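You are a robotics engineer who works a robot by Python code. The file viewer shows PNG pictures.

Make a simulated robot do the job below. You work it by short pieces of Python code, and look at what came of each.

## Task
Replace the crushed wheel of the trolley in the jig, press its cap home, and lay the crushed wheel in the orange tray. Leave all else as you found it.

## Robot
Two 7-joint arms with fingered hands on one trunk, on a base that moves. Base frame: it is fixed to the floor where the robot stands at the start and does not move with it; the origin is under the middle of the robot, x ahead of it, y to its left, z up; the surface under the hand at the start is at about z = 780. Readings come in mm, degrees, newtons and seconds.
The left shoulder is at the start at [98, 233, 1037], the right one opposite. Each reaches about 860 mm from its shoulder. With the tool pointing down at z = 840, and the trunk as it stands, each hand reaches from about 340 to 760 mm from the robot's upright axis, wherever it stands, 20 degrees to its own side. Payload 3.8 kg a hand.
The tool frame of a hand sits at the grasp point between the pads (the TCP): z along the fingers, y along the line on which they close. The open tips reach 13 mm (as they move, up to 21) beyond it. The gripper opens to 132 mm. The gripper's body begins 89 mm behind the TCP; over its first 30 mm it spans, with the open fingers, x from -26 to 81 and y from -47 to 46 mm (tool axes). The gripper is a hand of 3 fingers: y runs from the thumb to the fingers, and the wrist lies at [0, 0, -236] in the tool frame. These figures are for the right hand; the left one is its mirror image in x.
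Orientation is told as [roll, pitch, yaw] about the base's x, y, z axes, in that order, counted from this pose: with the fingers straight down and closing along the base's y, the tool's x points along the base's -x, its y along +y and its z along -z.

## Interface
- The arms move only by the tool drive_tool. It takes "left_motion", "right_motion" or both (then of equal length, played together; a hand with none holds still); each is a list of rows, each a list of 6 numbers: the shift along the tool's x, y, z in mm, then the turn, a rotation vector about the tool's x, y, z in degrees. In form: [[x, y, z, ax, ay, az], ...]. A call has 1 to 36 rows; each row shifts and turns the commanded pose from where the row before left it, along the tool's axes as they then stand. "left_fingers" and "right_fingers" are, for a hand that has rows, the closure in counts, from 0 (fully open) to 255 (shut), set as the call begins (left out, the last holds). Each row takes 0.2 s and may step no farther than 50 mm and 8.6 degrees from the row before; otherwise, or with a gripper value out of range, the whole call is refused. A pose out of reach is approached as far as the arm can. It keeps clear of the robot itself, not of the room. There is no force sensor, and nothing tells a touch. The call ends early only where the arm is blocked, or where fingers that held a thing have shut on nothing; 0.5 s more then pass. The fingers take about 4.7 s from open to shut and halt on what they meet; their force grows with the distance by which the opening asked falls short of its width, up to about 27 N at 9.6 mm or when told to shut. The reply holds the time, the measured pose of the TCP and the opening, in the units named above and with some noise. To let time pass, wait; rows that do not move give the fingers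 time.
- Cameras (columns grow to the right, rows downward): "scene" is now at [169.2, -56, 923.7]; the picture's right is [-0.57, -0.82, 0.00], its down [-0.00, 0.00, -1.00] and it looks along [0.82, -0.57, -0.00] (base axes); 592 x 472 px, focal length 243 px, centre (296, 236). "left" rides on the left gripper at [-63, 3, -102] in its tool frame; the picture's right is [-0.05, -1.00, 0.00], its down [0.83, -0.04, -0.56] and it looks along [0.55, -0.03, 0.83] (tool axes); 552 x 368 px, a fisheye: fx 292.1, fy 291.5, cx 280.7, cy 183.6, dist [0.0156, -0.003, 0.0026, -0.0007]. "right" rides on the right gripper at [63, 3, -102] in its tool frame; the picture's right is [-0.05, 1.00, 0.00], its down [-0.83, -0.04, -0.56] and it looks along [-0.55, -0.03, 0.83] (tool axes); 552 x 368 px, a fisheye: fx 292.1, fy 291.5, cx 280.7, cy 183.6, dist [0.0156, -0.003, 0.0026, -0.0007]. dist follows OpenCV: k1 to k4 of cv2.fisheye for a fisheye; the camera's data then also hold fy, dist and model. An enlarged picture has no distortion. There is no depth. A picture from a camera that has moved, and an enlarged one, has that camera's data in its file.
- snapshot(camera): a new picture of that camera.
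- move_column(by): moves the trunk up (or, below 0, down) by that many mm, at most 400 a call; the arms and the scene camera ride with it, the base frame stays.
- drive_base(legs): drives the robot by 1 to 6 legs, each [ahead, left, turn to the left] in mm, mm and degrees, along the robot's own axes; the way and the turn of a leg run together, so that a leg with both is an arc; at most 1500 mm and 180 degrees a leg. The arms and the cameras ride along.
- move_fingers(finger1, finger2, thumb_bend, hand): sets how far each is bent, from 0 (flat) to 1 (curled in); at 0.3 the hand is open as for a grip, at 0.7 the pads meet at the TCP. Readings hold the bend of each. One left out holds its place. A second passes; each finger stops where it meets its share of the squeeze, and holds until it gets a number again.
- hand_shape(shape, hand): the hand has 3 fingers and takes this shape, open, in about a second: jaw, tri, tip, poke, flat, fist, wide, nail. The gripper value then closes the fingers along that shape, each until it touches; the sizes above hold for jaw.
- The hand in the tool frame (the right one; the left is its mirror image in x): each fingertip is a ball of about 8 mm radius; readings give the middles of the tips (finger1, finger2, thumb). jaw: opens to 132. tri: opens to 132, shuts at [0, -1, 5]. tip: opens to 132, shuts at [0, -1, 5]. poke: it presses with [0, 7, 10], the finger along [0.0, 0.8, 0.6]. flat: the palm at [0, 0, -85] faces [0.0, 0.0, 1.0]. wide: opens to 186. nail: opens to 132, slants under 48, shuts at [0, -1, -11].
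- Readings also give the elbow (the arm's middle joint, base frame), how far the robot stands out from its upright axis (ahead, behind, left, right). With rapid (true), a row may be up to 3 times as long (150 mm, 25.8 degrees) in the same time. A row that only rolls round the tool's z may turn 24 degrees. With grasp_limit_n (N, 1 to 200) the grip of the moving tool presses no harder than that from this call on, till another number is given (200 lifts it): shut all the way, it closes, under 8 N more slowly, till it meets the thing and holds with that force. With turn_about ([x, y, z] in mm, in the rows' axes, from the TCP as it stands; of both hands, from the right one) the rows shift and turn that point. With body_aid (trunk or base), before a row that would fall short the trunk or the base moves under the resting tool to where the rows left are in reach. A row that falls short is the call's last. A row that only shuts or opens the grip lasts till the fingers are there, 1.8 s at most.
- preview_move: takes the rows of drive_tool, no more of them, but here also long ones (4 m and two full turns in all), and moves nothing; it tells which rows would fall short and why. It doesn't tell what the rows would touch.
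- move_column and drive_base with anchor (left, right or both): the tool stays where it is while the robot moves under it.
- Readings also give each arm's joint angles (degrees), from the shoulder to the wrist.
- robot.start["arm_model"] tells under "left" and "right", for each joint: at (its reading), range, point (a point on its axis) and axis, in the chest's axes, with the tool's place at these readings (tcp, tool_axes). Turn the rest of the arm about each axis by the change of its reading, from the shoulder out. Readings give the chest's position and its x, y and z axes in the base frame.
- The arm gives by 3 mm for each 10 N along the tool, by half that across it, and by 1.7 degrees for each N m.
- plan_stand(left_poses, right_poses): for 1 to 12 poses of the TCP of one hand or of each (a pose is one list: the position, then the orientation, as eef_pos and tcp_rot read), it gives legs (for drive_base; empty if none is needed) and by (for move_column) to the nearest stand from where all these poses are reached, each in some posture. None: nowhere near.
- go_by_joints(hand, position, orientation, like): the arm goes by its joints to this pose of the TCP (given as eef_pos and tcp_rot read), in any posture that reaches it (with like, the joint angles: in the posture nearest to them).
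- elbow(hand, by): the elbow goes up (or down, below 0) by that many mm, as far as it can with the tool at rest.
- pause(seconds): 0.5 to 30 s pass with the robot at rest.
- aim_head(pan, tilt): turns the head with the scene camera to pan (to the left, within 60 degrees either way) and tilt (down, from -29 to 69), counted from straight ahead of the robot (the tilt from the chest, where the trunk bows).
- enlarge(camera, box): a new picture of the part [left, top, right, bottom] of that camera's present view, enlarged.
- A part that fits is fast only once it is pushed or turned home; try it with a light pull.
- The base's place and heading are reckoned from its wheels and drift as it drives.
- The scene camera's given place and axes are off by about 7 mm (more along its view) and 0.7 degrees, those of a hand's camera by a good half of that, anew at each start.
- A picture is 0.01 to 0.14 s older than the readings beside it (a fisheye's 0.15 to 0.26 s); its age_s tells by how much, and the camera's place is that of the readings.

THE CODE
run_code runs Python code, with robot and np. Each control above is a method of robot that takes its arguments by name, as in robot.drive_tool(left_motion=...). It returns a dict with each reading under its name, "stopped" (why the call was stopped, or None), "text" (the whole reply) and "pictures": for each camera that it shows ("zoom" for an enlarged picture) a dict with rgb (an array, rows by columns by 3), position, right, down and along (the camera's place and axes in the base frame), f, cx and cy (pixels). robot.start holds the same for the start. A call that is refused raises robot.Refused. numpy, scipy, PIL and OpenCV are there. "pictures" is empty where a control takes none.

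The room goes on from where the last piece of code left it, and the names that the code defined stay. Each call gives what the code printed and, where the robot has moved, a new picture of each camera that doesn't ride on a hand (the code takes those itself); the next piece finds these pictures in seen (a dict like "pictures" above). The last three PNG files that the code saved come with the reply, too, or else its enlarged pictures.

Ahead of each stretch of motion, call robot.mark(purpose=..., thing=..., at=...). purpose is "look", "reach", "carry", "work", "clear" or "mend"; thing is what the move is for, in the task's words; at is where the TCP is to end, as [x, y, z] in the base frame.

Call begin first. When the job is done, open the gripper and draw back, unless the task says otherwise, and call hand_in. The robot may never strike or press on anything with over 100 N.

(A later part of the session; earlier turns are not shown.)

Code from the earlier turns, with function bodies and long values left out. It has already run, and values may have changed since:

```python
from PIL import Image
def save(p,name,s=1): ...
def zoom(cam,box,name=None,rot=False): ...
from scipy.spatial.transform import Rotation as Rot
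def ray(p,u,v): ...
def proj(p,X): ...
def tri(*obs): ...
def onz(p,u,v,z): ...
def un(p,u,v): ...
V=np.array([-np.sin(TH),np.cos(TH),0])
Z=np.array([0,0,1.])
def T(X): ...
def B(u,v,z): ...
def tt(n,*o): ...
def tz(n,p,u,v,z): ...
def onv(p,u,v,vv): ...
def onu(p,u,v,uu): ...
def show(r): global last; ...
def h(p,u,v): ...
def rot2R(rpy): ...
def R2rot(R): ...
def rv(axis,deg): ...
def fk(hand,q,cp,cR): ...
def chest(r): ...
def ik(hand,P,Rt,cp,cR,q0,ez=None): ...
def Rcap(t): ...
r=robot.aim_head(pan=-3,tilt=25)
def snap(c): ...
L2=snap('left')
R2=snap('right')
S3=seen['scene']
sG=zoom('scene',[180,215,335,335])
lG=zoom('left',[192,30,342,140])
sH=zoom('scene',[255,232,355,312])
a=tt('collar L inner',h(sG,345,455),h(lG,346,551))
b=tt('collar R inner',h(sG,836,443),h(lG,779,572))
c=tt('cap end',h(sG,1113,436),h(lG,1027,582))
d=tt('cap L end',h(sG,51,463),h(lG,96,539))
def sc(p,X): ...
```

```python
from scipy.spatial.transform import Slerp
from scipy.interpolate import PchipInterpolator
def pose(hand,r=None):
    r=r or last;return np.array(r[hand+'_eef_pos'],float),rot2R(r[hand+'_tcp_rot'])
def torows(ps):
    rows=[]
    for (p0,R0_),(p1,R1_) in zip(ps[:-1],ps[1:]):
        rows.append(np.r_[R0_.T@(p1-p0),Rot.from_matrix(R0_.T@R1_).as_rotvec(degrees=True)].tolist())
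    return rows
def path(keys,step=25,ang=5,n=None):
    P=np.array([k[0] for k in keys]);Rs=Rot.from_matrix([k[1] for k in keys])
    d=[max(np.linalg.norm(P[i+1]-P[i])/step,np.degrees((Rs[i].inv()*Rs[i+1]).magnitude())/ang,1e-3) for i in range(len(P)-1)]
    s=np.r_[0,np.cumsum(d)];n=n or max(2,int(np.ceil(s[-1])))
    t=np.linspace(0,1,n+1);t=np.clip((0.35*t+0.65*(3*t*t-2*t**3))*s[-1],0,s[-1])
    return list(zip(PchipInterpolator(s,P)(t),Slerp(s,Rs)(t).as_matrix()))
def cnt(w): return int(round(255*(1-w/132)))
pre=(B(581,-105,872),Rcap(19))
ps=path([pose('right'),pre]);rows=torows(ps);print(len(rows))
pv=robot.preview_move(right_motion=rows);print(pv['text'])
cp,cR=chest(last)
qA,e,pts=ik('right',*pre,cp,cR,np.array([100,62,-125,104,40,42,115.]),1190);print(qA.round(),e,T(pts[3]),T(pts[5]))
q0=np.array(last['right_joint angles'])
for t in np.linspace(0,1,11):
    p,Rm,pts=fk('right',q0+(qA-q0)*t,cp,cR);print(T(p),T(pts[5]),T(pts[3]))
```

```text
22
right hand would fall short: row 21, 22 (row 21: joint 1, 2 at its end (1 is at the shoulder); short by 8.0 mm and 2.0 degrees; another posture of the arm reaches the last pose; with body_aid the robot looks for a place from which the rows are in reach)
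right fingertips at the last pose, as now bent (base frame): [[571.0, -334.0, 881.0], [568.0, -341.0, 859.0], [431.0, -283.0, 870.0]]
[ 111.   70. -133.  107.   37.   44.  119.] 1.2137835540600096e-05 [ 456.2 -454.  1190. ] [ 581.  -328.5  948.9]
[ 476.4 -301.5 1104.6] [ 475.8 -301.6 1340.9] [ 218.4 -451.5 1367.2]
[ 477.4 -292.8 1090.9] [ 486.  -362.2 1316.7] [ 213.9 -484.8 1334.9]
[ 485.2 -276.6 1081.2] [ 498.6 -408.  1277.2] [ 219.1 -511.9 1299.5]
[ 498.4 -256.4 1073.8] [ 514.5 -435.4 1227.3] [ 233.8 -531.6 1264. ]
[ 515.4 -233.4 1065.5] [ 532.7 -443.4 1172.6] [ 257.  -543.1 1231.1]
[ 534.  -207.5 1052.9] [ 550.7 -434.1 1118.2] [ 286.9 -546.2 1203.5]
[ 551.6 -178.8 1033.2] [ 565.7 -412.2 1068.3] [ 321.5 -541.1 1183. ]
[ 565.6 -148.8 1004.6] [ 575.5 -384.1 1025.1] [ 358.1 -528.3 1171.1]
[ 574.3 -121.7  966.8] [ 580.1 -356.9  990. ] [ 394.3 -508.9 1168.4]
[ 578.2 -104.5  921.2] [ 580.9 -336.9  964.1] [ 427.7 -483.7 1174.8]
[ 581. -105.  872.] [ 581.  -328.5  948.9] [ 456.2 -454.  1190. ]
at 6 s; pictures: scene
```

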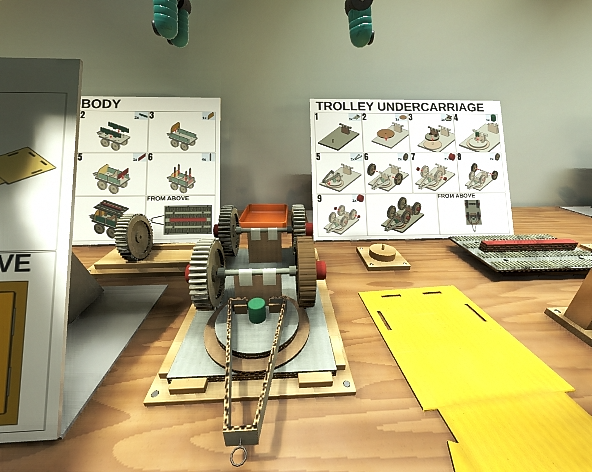

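```python
qm=q0+(qA-q0)*0.78
pm,Rm,_=fk('right',qm,cp,cR)
robot.mark(purpose='reach',thing='cap of the crushed wheel',at=B(581,-52,851).tolist())
r=robot.go_by_joints(hand='right',position=pm.tolist(),orientation=R2rot(Rm).tolist(),like=qm.tolist());show(r)
CMD={}
def go(hand,keys,step=25,ang=5,n=None,fingers=None,frm=None,**kw):
    st=frm or CMD.get(hand) or pose(hand)
    rows=torows(path([st]+keys,step,ang,n))
    a={hand+'_motion':rows}
    if fingers is not None:a[hand+'_fingers']=fingers
    r=robot.drive_tool(**a,**kw);show(r)
    CMD[hand]=keys[-1] if not r['stopped'] else None
    p,Rm=pose(hand);print('err',T(p-keys[-1][0]),T(Rot.from_matrix(Rm@keys[-1][1].T).as_rotvec(degrees=True)))
    return r
if not r['stopped']:
    print(robot.preview_move(right_motion=torows(path([pose('right'),pre],n=12)))['text'])
    r=go('right',[pre],n=12,fingers=cnt(42))
    L3=snap('left');R3=snap('right');save(L3,'l.png',2);save(R3,'r.png',2)
```

```text
stopped None t 10.1
left T [5.9770e+02 8.0000e-01 1.0662e+03] rot [-0.1, 0.0, -22.6] w 132.1 elbowT [ 540.7  282.9 1218.8] q [117.7, 40.0, -61.0, 94.5, -76.1, 105.0, -6.3] tips [[-11.9, 74.1, 5.1], [11.5, 74.4, 4.4], [0.1, -74.9, 4.2]]
right T [ 572.2 -126.4  974.7] rot [74.2, 70.9, -35.3] w 131.8 elbowT [ 384.9 -515.4 1162.6] q [91.3, 85.8, -99.2, 110.7, 19.1, 51.6, 121.7] tips [[11.8, 74.5, 4.9], [-11.7, 73.6, 5.0], [0.4, -75.7, 4.6]]
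base [147.8, -62.0, -22.4] chest [167.8, -67.5, 1128.5] [0.8677, -0.3606, -0.3422] head [-3.0, 24.9] trunk [-426.0, 55.0] out [526.0, 280.0, 348.0, 592.0]
every row is in reach
right fingertips at the last pose, as now bent (base frame): [[572.0, -336.0, 882.0], [569.0, -343.0, 860.0], [432.0, -284.0, 871.0]]
stopped None t 13.0
left T [5.9780e+02 8.0000e-01 1.0661e+03] rot [-0.1, 0.0, -22.6] w 132.1 elbowT [ 540.7  282.9 1218.8] q [117.7, 40.0, -61.0, 94.5, -76.1, 105.0, -6.3] tips [[-11.9, 74.1, 5.1], [11.5, 74.4, 4.4], [0.1, -74.9, 4.2]]
right T [ 582.2 -105.1  873.2] rot [0.9, 70.9, -111.1] w 41.3 elbowT [ 425.6 -493.  1143.5] q [93.5, 77.1, -107.7, 108.0, 14.7, 37.8, 137.9] tips [[11.9, 28.7, 5.1], [-12.1, 29.1, 6.1], [0.5, -30.3, 3.9]]
base [147.8, -62.1, -22.4] chest [167.9, -67.5, 1128.5] [0.8677, -0.3606, -0.3422] head [-3.0, 24.9] trunk [-426.0, 55.0] out [526.0, 280.0, 348.0, 568.0]
err [ 1.2 -0.1  1.2] [-0.1 -0.3  0. ]
at 13 s; pictures: scene, l.png, r.png
```

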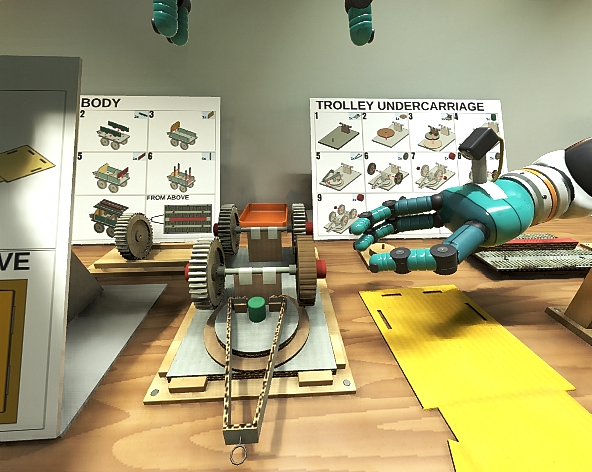

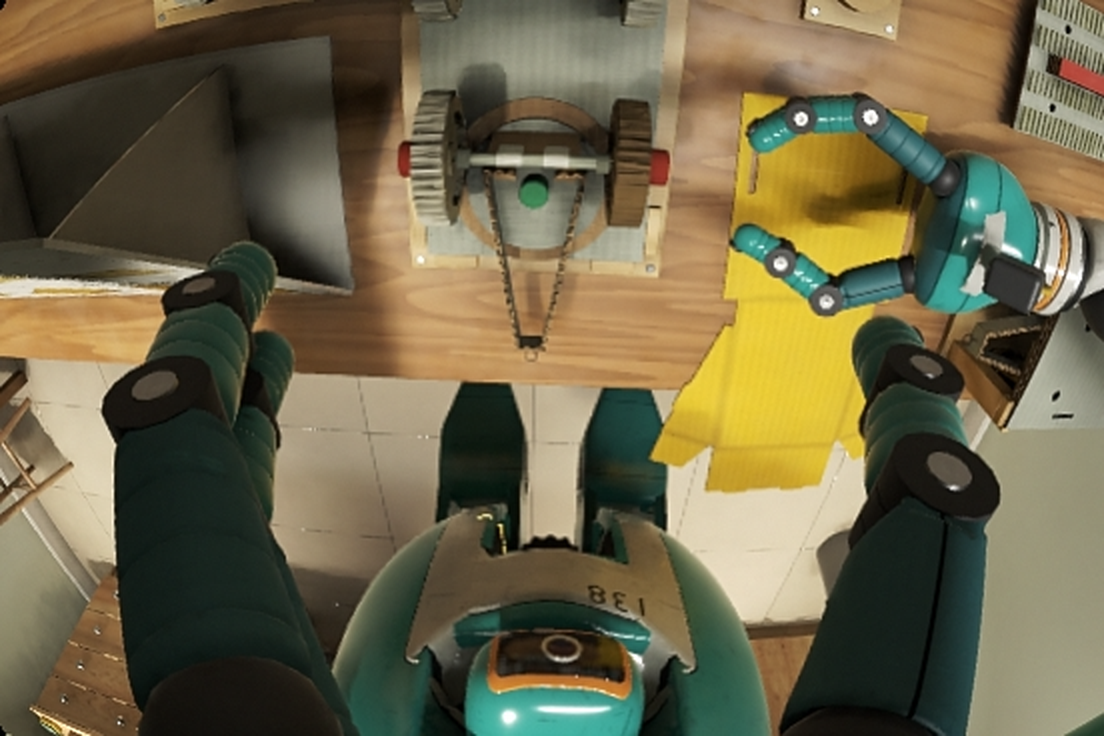

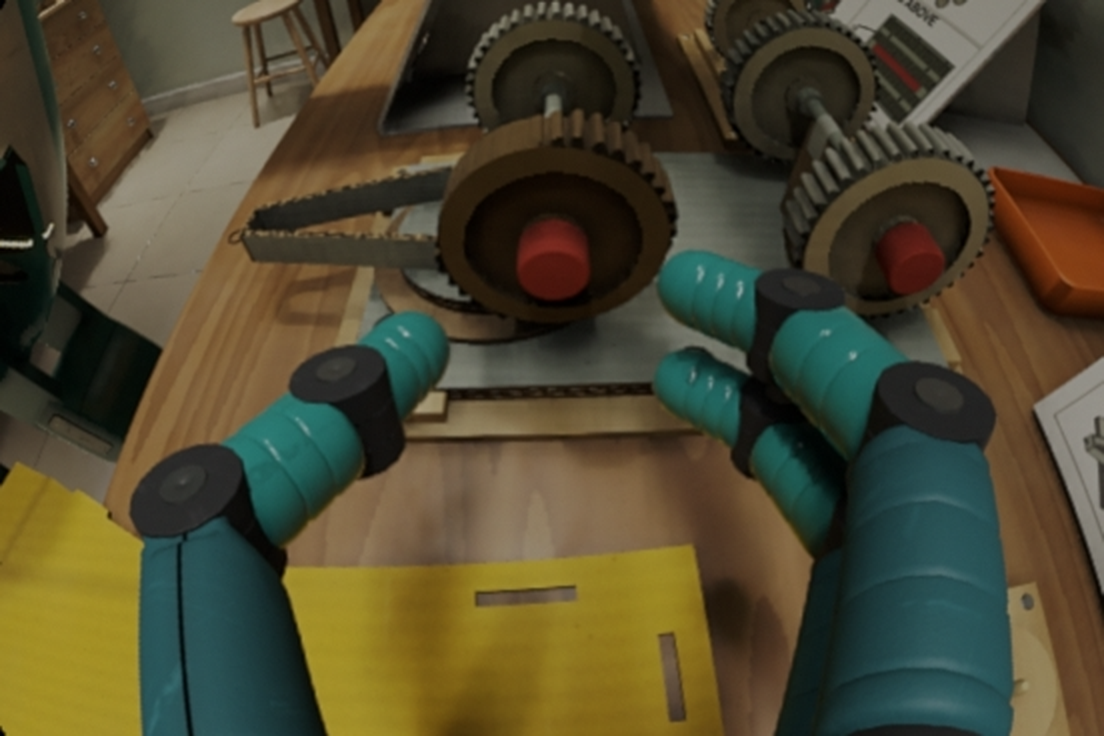

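```python
from PIL import ImageDraw
def tips(hand,r=None):
    r=r or last;p,Rm=pose(hand,r);return [p+Rm@np.array(t) for t in r[hand+'_fingertips']]
def circ(c,n,rad,k=72):
    n=np.array(n,float)/np.linalg.norm(n);a=np.cross(n,[0.3,0.2,1]);a/=np.linalg.norm(a);b=np.cross(n,a)
    t=np.linspace(0,2*np.pi,k);return c+rad*(np.outer(np.cos(t),a)+np.outer(np.sin(t),b))
def over(p,name,balls=(),curves=(),pts=(),s=2):
    im=Image.fromarray(np.asarray(p['rgb']).astype(np.uint8));im=im.resize((im.width*s,im.height*s),Image.LANCZOS);d=ImageDraw.Draw(im)
    f=lambda X:(proj(p,X)+.5)*s-.5
    for c in balls:
        for q in f(circ(c,c-p['position'],8)): d.ellipse([q[0]-1,q[1]-1,q[0]+1,q[1]+1],fill=(255,0,255))
    for c in curves:
        for q in f(c): d.ellipse([q[0]-1,q[1]-1,q[0]+1,q[1]+1],fill=(0,255,255))
    for c in pts:
        q=f(c)[0];d.line([q[0]-8,q[1],q[0]+8,q[1]],fill=(0,255,0));d.line([q[0],q[1]-8,q[0],q[1]+8],fill=(0,255,0))
    im.save(name)
r3=last
cap=B(582.9,-57,850.6)
cv=[circ(cap,V,10.8),circ(cap+15*V,V,40),circ(cap+15*V,V,28)]
sI=zoom('scene',[270,195,420,315]);over(sI,'a.png',tips('right'),cv)
lI=zoom('left',[295,30,415,150]);over(lI,'b.png',tips('right'),cv)
rI=zoom('right',[180,35,380,235]);over(rI,'c.png',tips('right'),cv)
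for p in(sI,lI,rI):print((proj(p,tips('right'))+.5)*2-.5)
```

```text
[[713.26843424 276.63933677]
 [740.06217094 413.41668146]
 [891.09314308 552.14091786]]
[[689.32691898 423.10267681]
 [689.5853902  387.44629245]
 [601.48394868 849.4398728 ]]
[[889.51947211 601.13376858]
 [870.93832564 835.32695713]
 [202.868369   758.77220376]]
at 13 s; pictures: a.png, b.png, c.png
```

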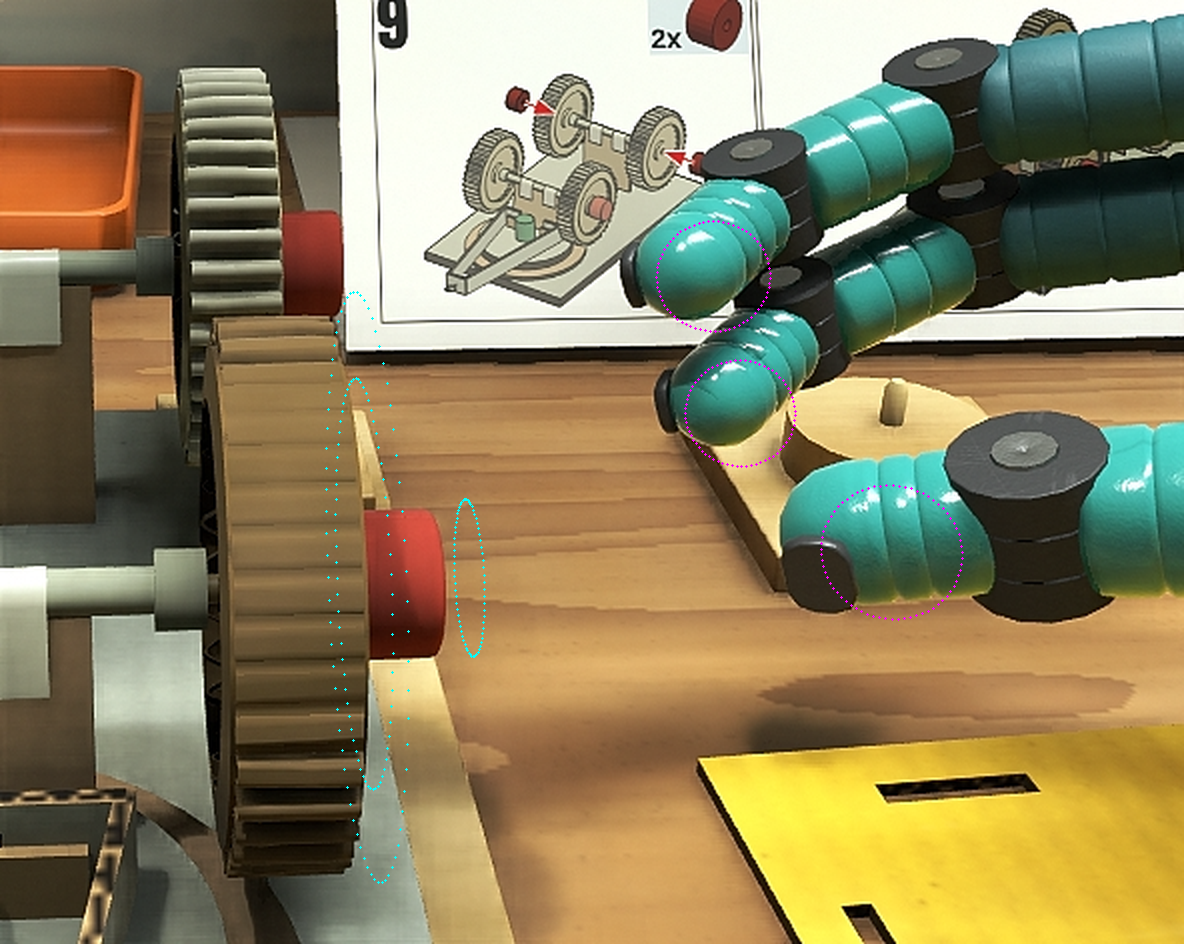

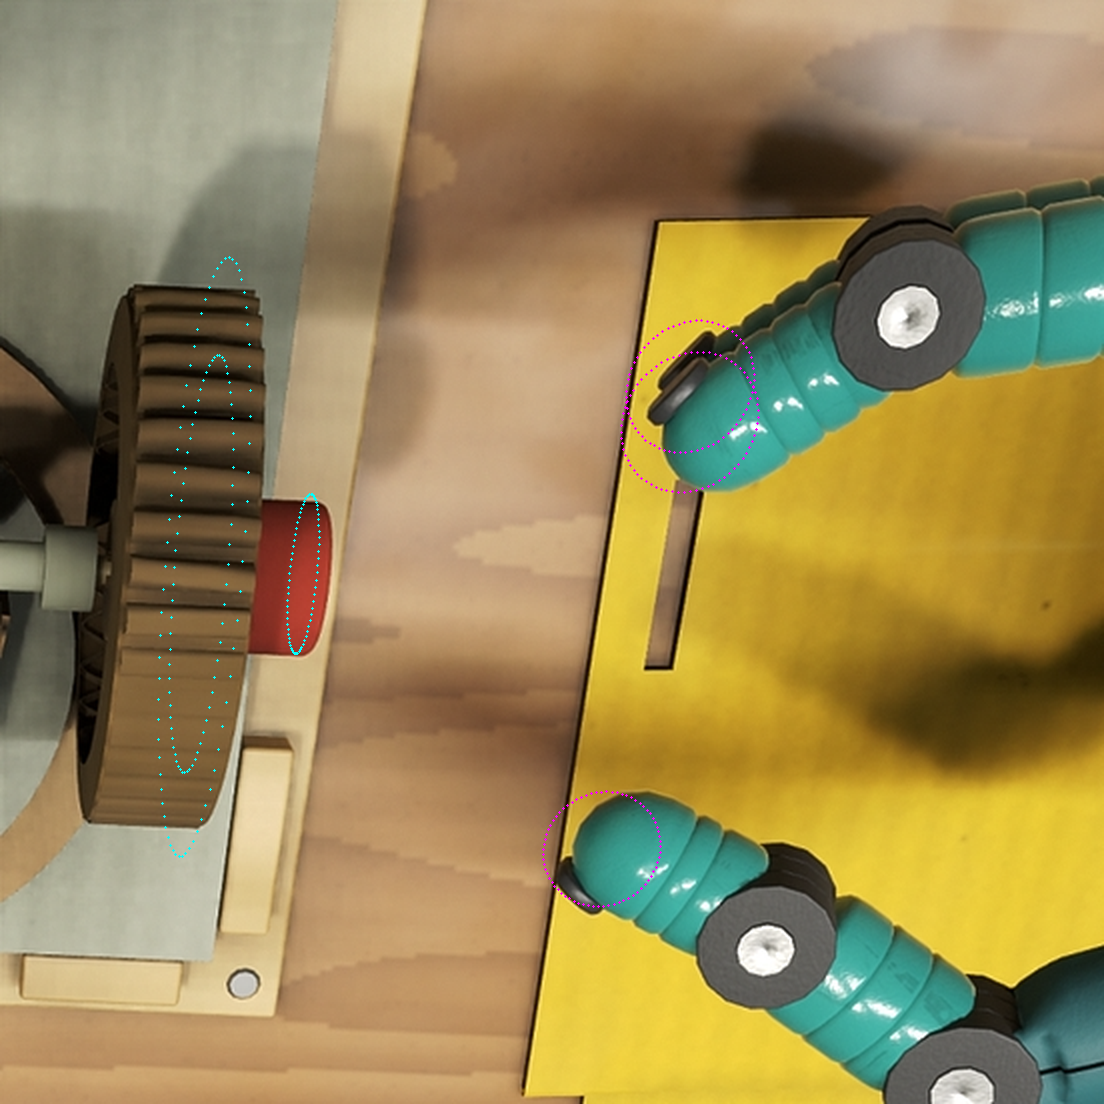

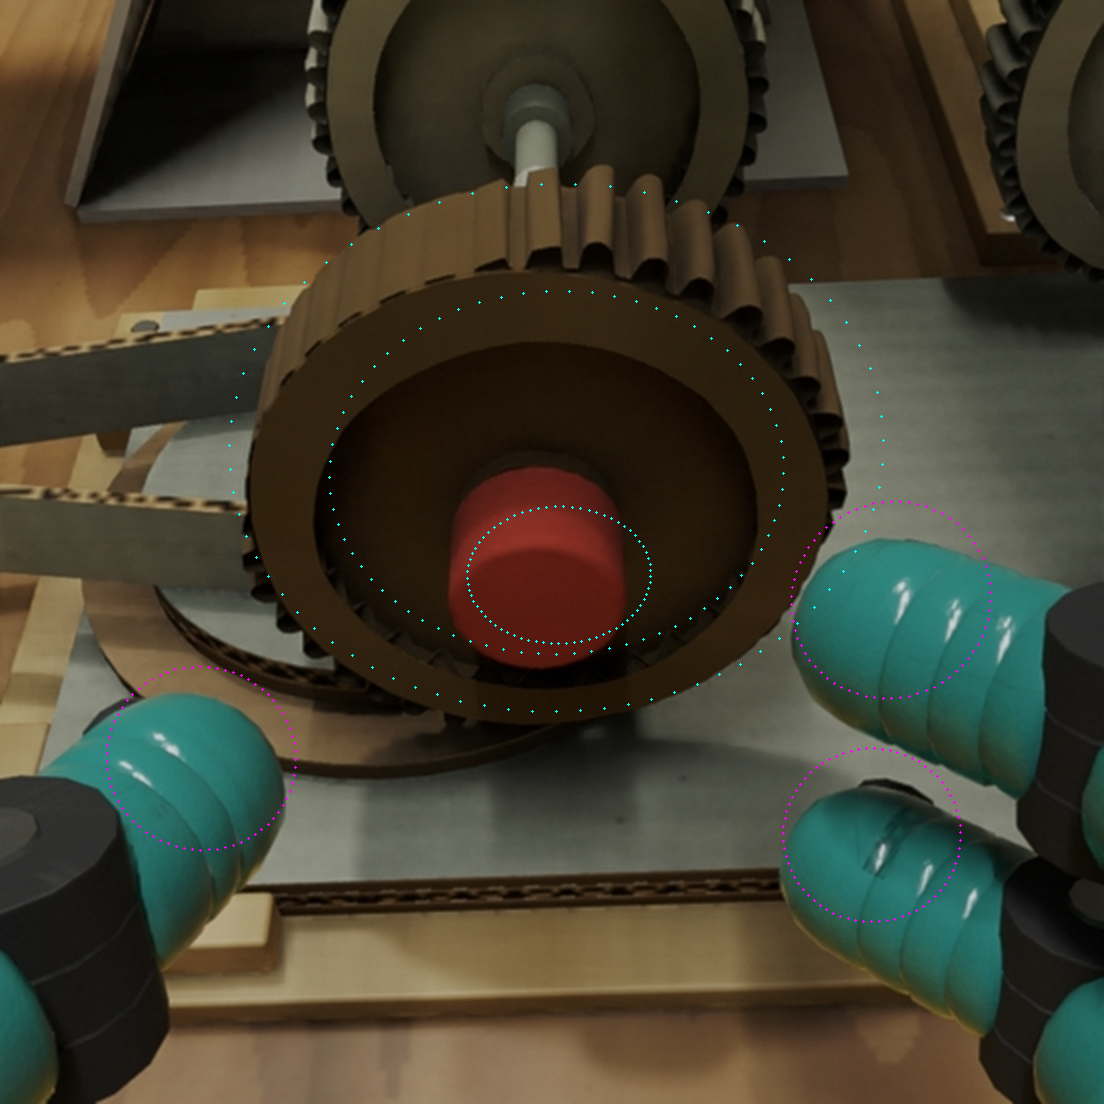

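```python
_,_,pts=fk('right',last['right_joint angles'],*chest(last))
w=pts[5]
a=zoom('scene',[440,100,592,380]);over(a,'a.png',curves=[circ(w,w-a['position'],k) for k in(30,40,50)],pts=[w,B(565,-347,888)])
b=zoom('left',[440,60,552,230]);over(b,'b.png',curves=[circ(w,w-b['position'],k) for k in(30,40,50)],pts=[w,B(565,-347,888)])
c=R2;over(c,'c.png',pts=[B(565,-347,888),B(492,-291,870)])
```

```text
at 13 s; pictures: a.png, b.png, c.png
```

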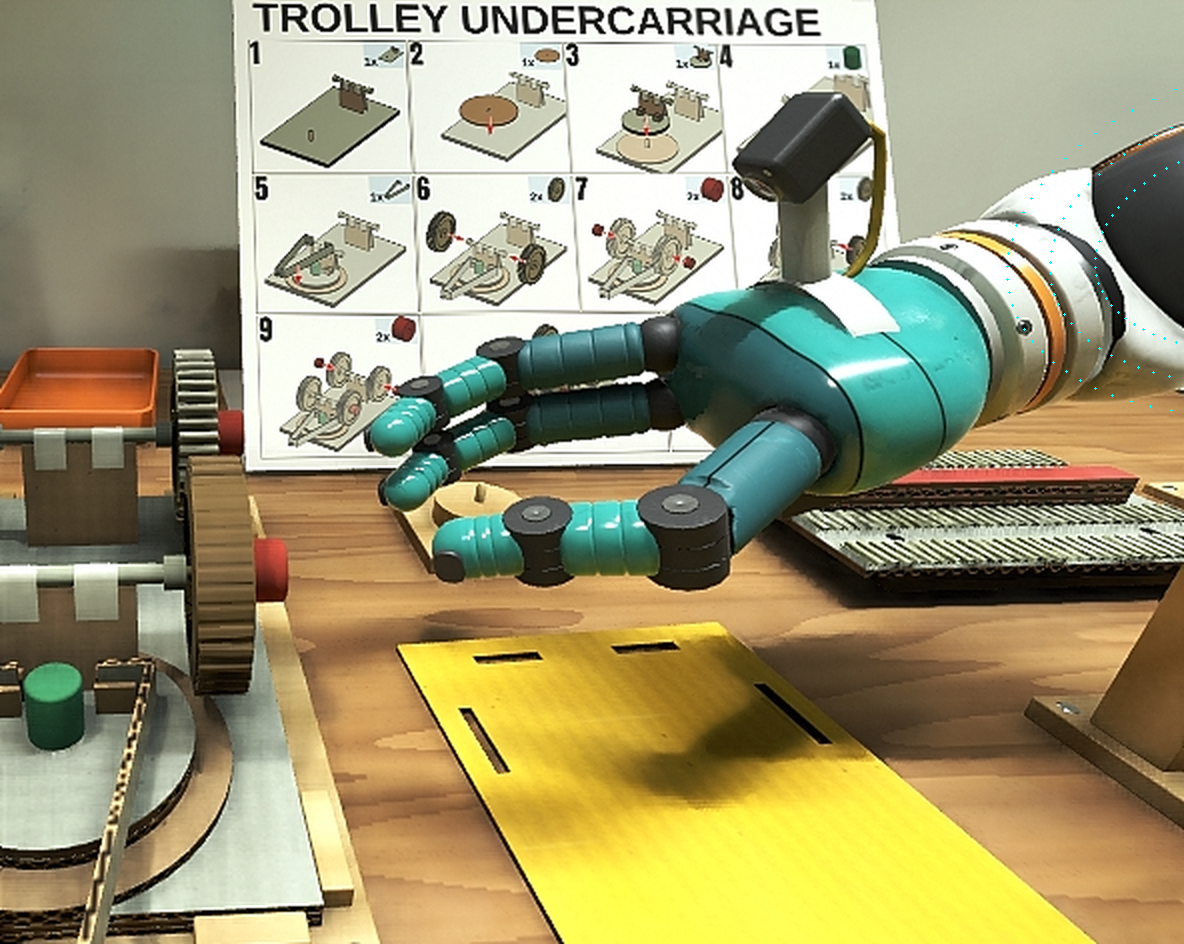

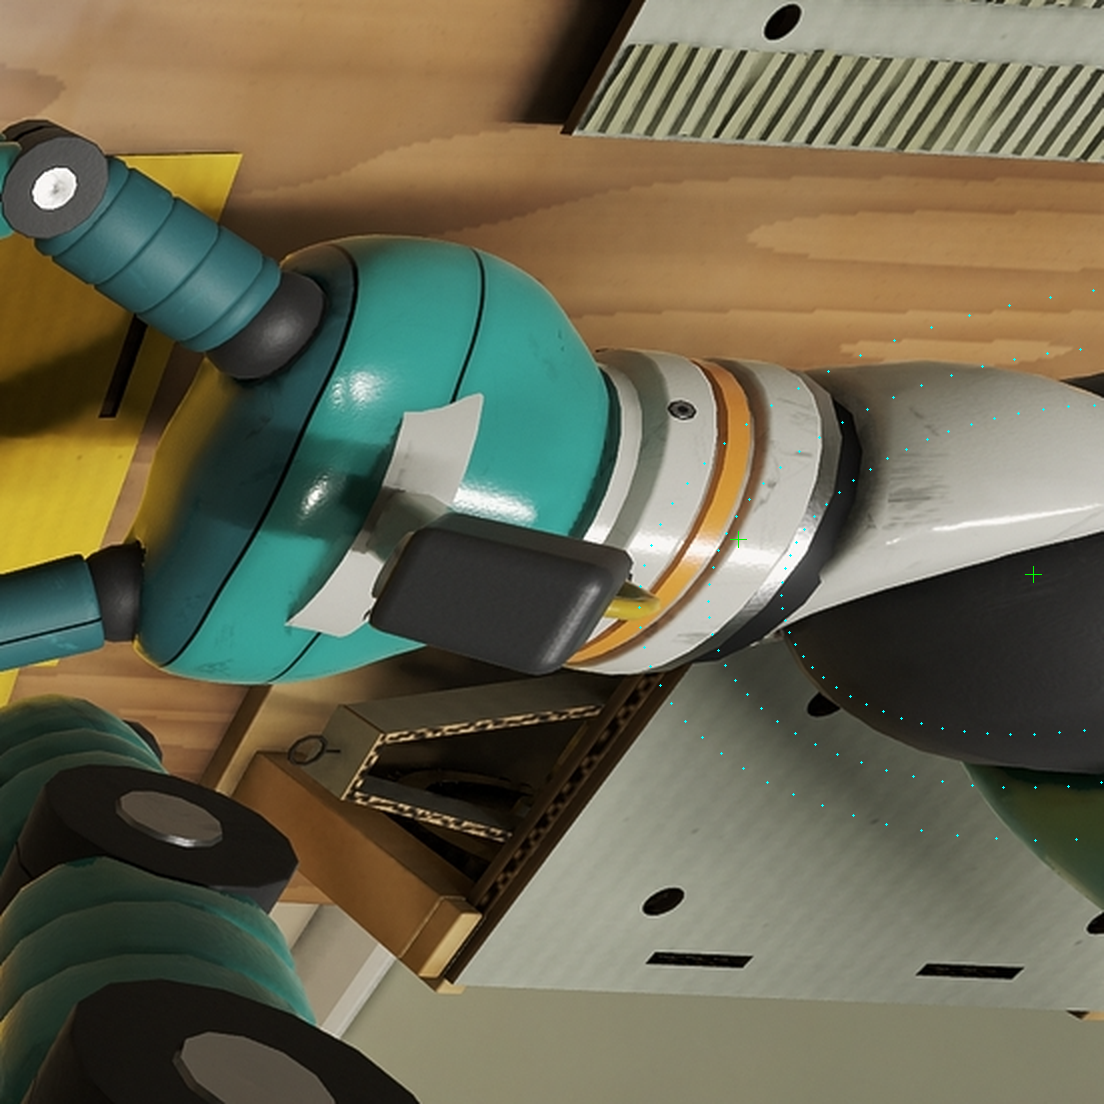

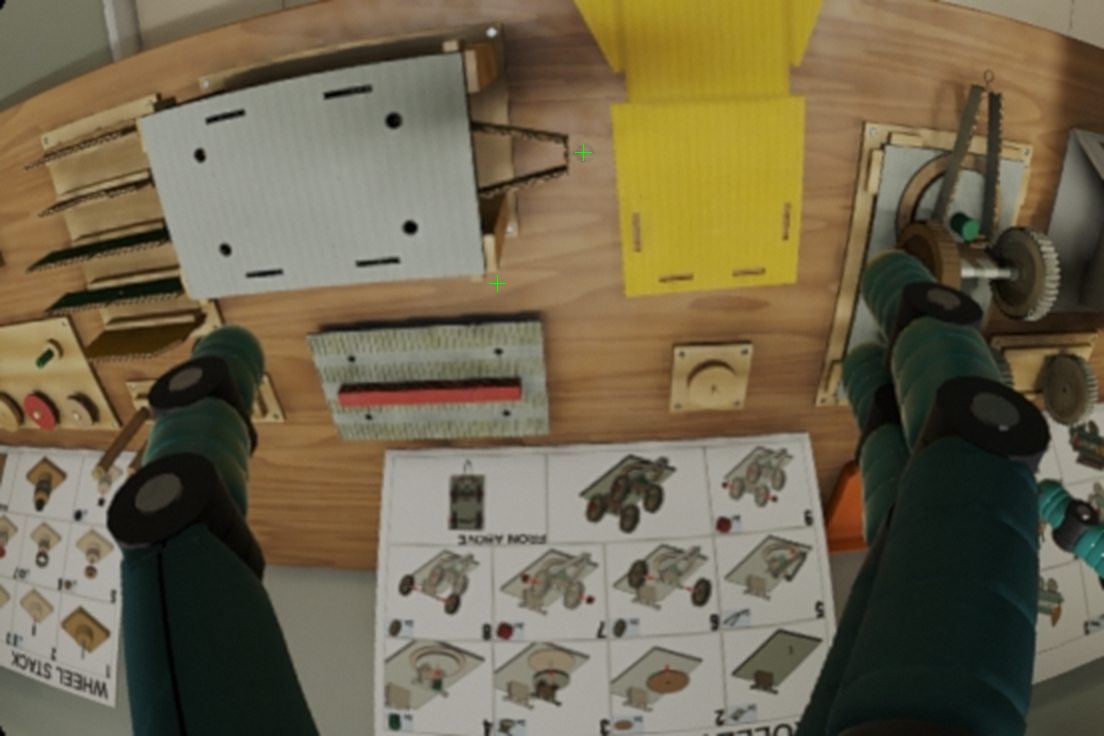

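```python
Rg=rv(Z,2)@Rcap(13)
Pg=B(580,-56.2,849.2)
r=go('right',[(Pg-14*V,Rg)],n=7,fingers=cnt(25),frm=pose('right'))
cap=B(581.5,-55.3,848)
def look3(cv=(),pts=(),balls=None,sb=[275,222,395,318],lb=[295,40,395,140],rb=[200,80,360,240]):
    balls=tips('right') if balls is None else balls
    s=zoom('scene',sb);over(s,'a.png',balls,cv,pts)
    l=zoom('left',lb);over(l,'b.png',balls,cv,pts)
    rr=zoom('right',rb);over(rr,'c.png',balls,cv,pts)
    return s,l,rr
sJ,lJ,rJ=look3([circ(cap,V,10.3)]);r4=last
```

```text
stopped None t 14.9
left T [5.9780e+02 7.0000e-01 1.0661e+03] rot [-0.1, 0.0, -22.6] w 132.1 elbowT [ 538.4  280.9 1224.9] q [117.5, 39.9, -61.1, 94.5, -76.1, 104.9, -6.4] tips [[-11.9, 74.1, 5.1], [11.5, 74.4, 4.4], [0.1, -74.9, 4.2]]
right T [579.2 -70.5 848.2] rot [-0.3, 76.8, -110.1] w 24.1 elbowT [ 446.3 -468.1 1104.1] q [86.7, 68.7, -104.3, 102.0, 20.0, 41.2, 130.5] tips [[11.9, 21.6, 5.1], [-11.6, 21.3, 5.0], [0.5, -21.5, 4.0]]
base [147.8, -62.1, -22.4] chest [167.7, -67.5, 1130.7] [0.8685, -0.3609, -0.3398] head [-3.0, 25.0] trunk [-426.0, 55.0] out [526.0, 280.0, 348.0, 547.0]
err [-0.8 -0.3 -1. ] [-0.2  0.1  0.2]
at 15 s; pictures: scene, a.png, b.png, c.png
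```

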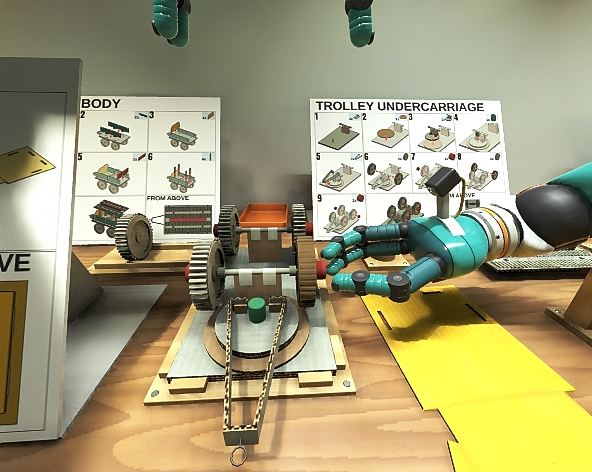

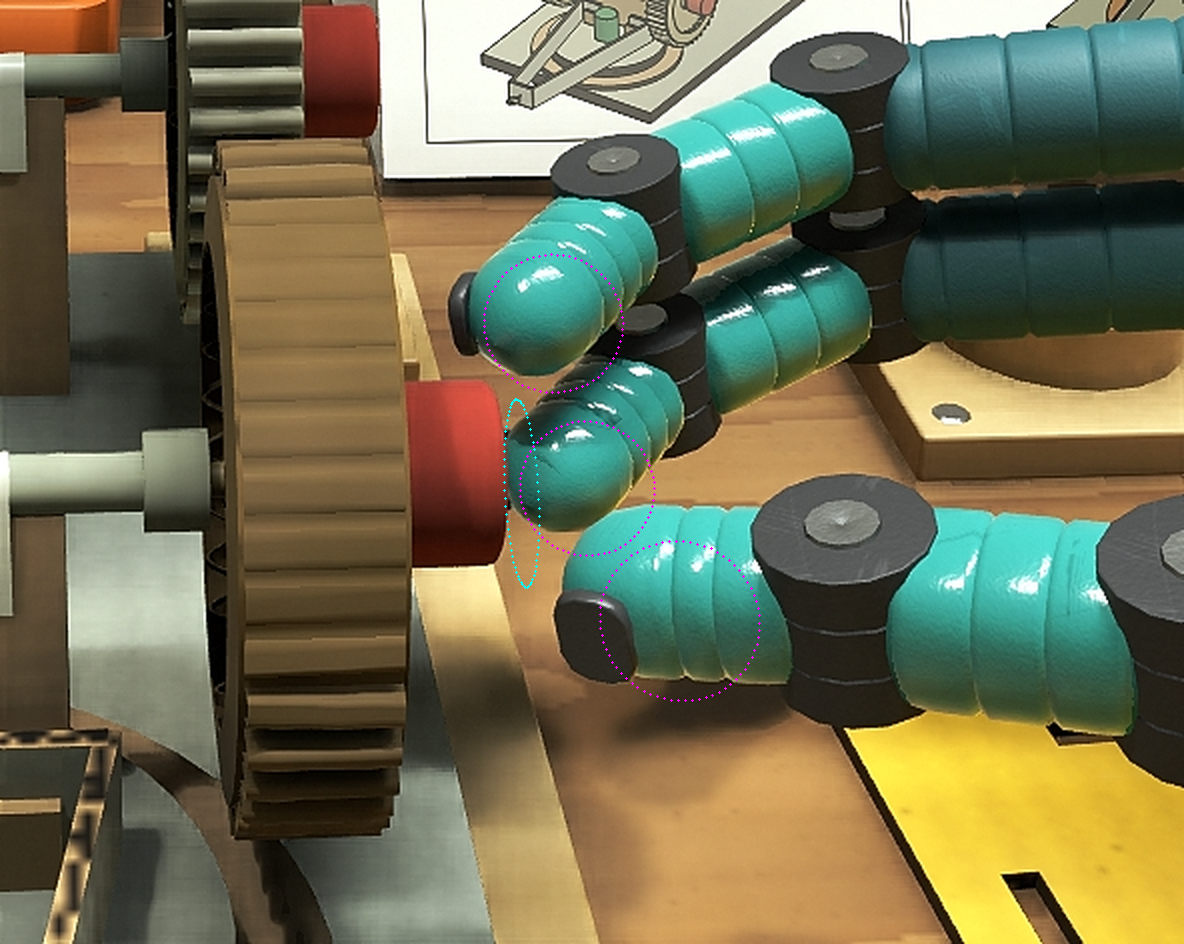

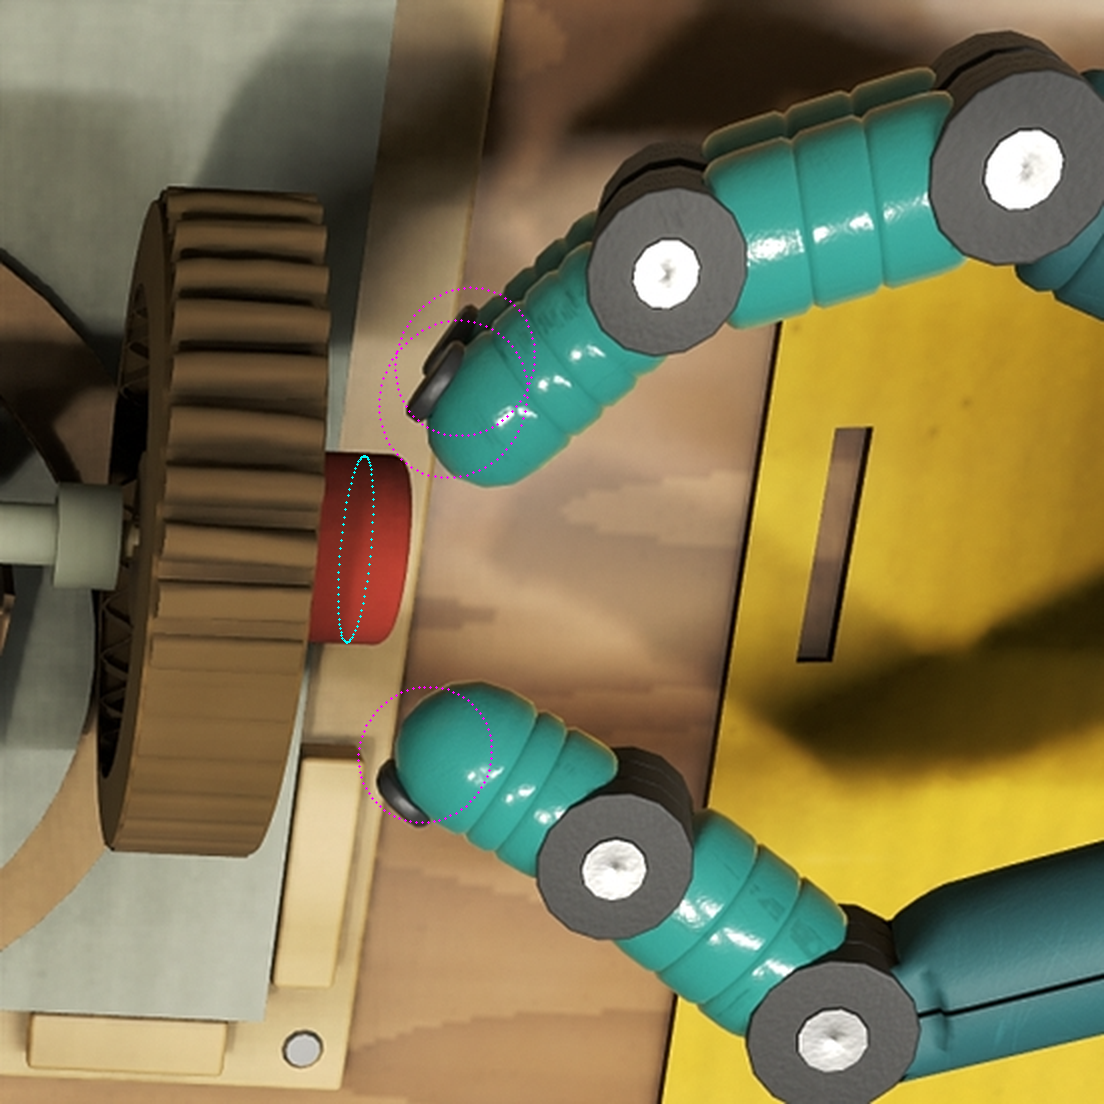

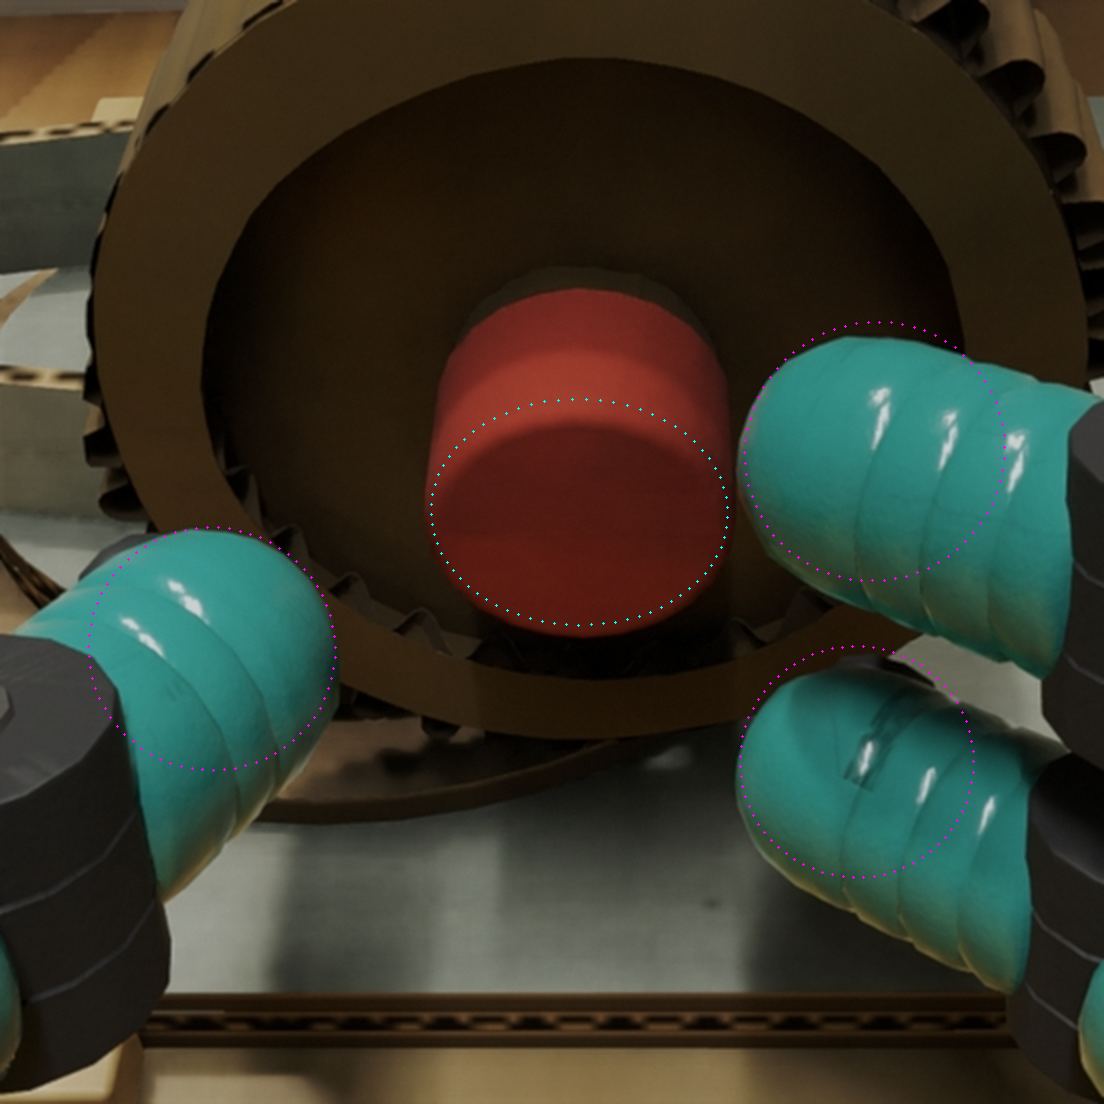

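```python
Pg=B(580.6,-56.0,849.9)
r=go('right',[(Pg,Rg)],n=4)
r=robot.drive_tool(right_motion=[[0]*6]*3,right_fingers=255);show(r)
sK,lK,rK=look3([circ(cap,V,10.3)]);r5=last
print([T(t) for t in tips('right')],r['right_bend'])
```

```text
stopped None t 15.9
left T [5.9780e+02 7.0000e-01 1.0661e+03] rot [-0.1, 0.0, -22.6] w 132.1 elbowT [ 538.4  280.9 1224.9] q [117.5, 39.9, -61.1, 94.5, -76.1, 104.9, -6.4] tips [[-11.9, 74.1, 5.1], [11.5, 74.4, 4.4], [0.1, -74.9, 4.2]]
right T [580.5 -57.8 849.2] rot [-0.5, 76.7, -110.4] w 24.1 elbowT [ 453.  -465.3 1099.6] q [86.8, 67.4, -103.6, 102.4, 20.6, 39.3, 130.6] tips [[11.9, 21.6, 5.1], [-11.6, 21.3, 5.0], [0.5, -21.5, 4.0]]
base [147.8, -62.1, -22.4] chest [167.7, -67.5, 1130.7] [0.8685, -0.361, -0.3399] head [-3.0, 25.0] trunk [-426.0, 55.0] out [526.0, 280.0, 348.0, 541.0]
err [-0.1 -1.8 -0.7] [-0.3  0.1  0.1]
stopped None t 17.7
left T [5.978e+02 1.000e-01 1.066e+03] rot [-0.1, 0.0, -22.6] w 132.1 elbowT [ 538.4  280.9 1224.9] q [117.5, 39.9, -61.1, 94.5, -76.2, 104.9, -6.4] tips [[-11.9, 74.1, 5.1], [11.5, 74.4, 4.4], [0.1, -74.9, 4.2]]
right T [581.4 -59.7 850.5] rot [-0.3, 76.8, -110.0] w 11.1 elbowT [ 451.3 -465.  1100.4] q [87.0, 67.5, -103.8, 102.2, 20.3, 39.9, 130.7] tips [[12.9, 12.6, 4.6], [-11.4, 9.9, 3.6], [-0.6, -6.4, -0.6]]
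base [147.8, -62.1, -22.4] chest [167.5, -67.9, 1130.7] [0.8685, -0.3609, -0.3397] head [-3.0, 25.0] trunk [-426.0, 55.0] out [526.0, 280.0, 347.0, 542.0]
[array([593.7, -51.7, 862. ]), array([591.2, -58.4, 838.6]), array([575. , -60.6, 850.1])] [0.67, 0.69, 0.68]
at 18 s; pictures: scene, a.png, b.png, c.png
```

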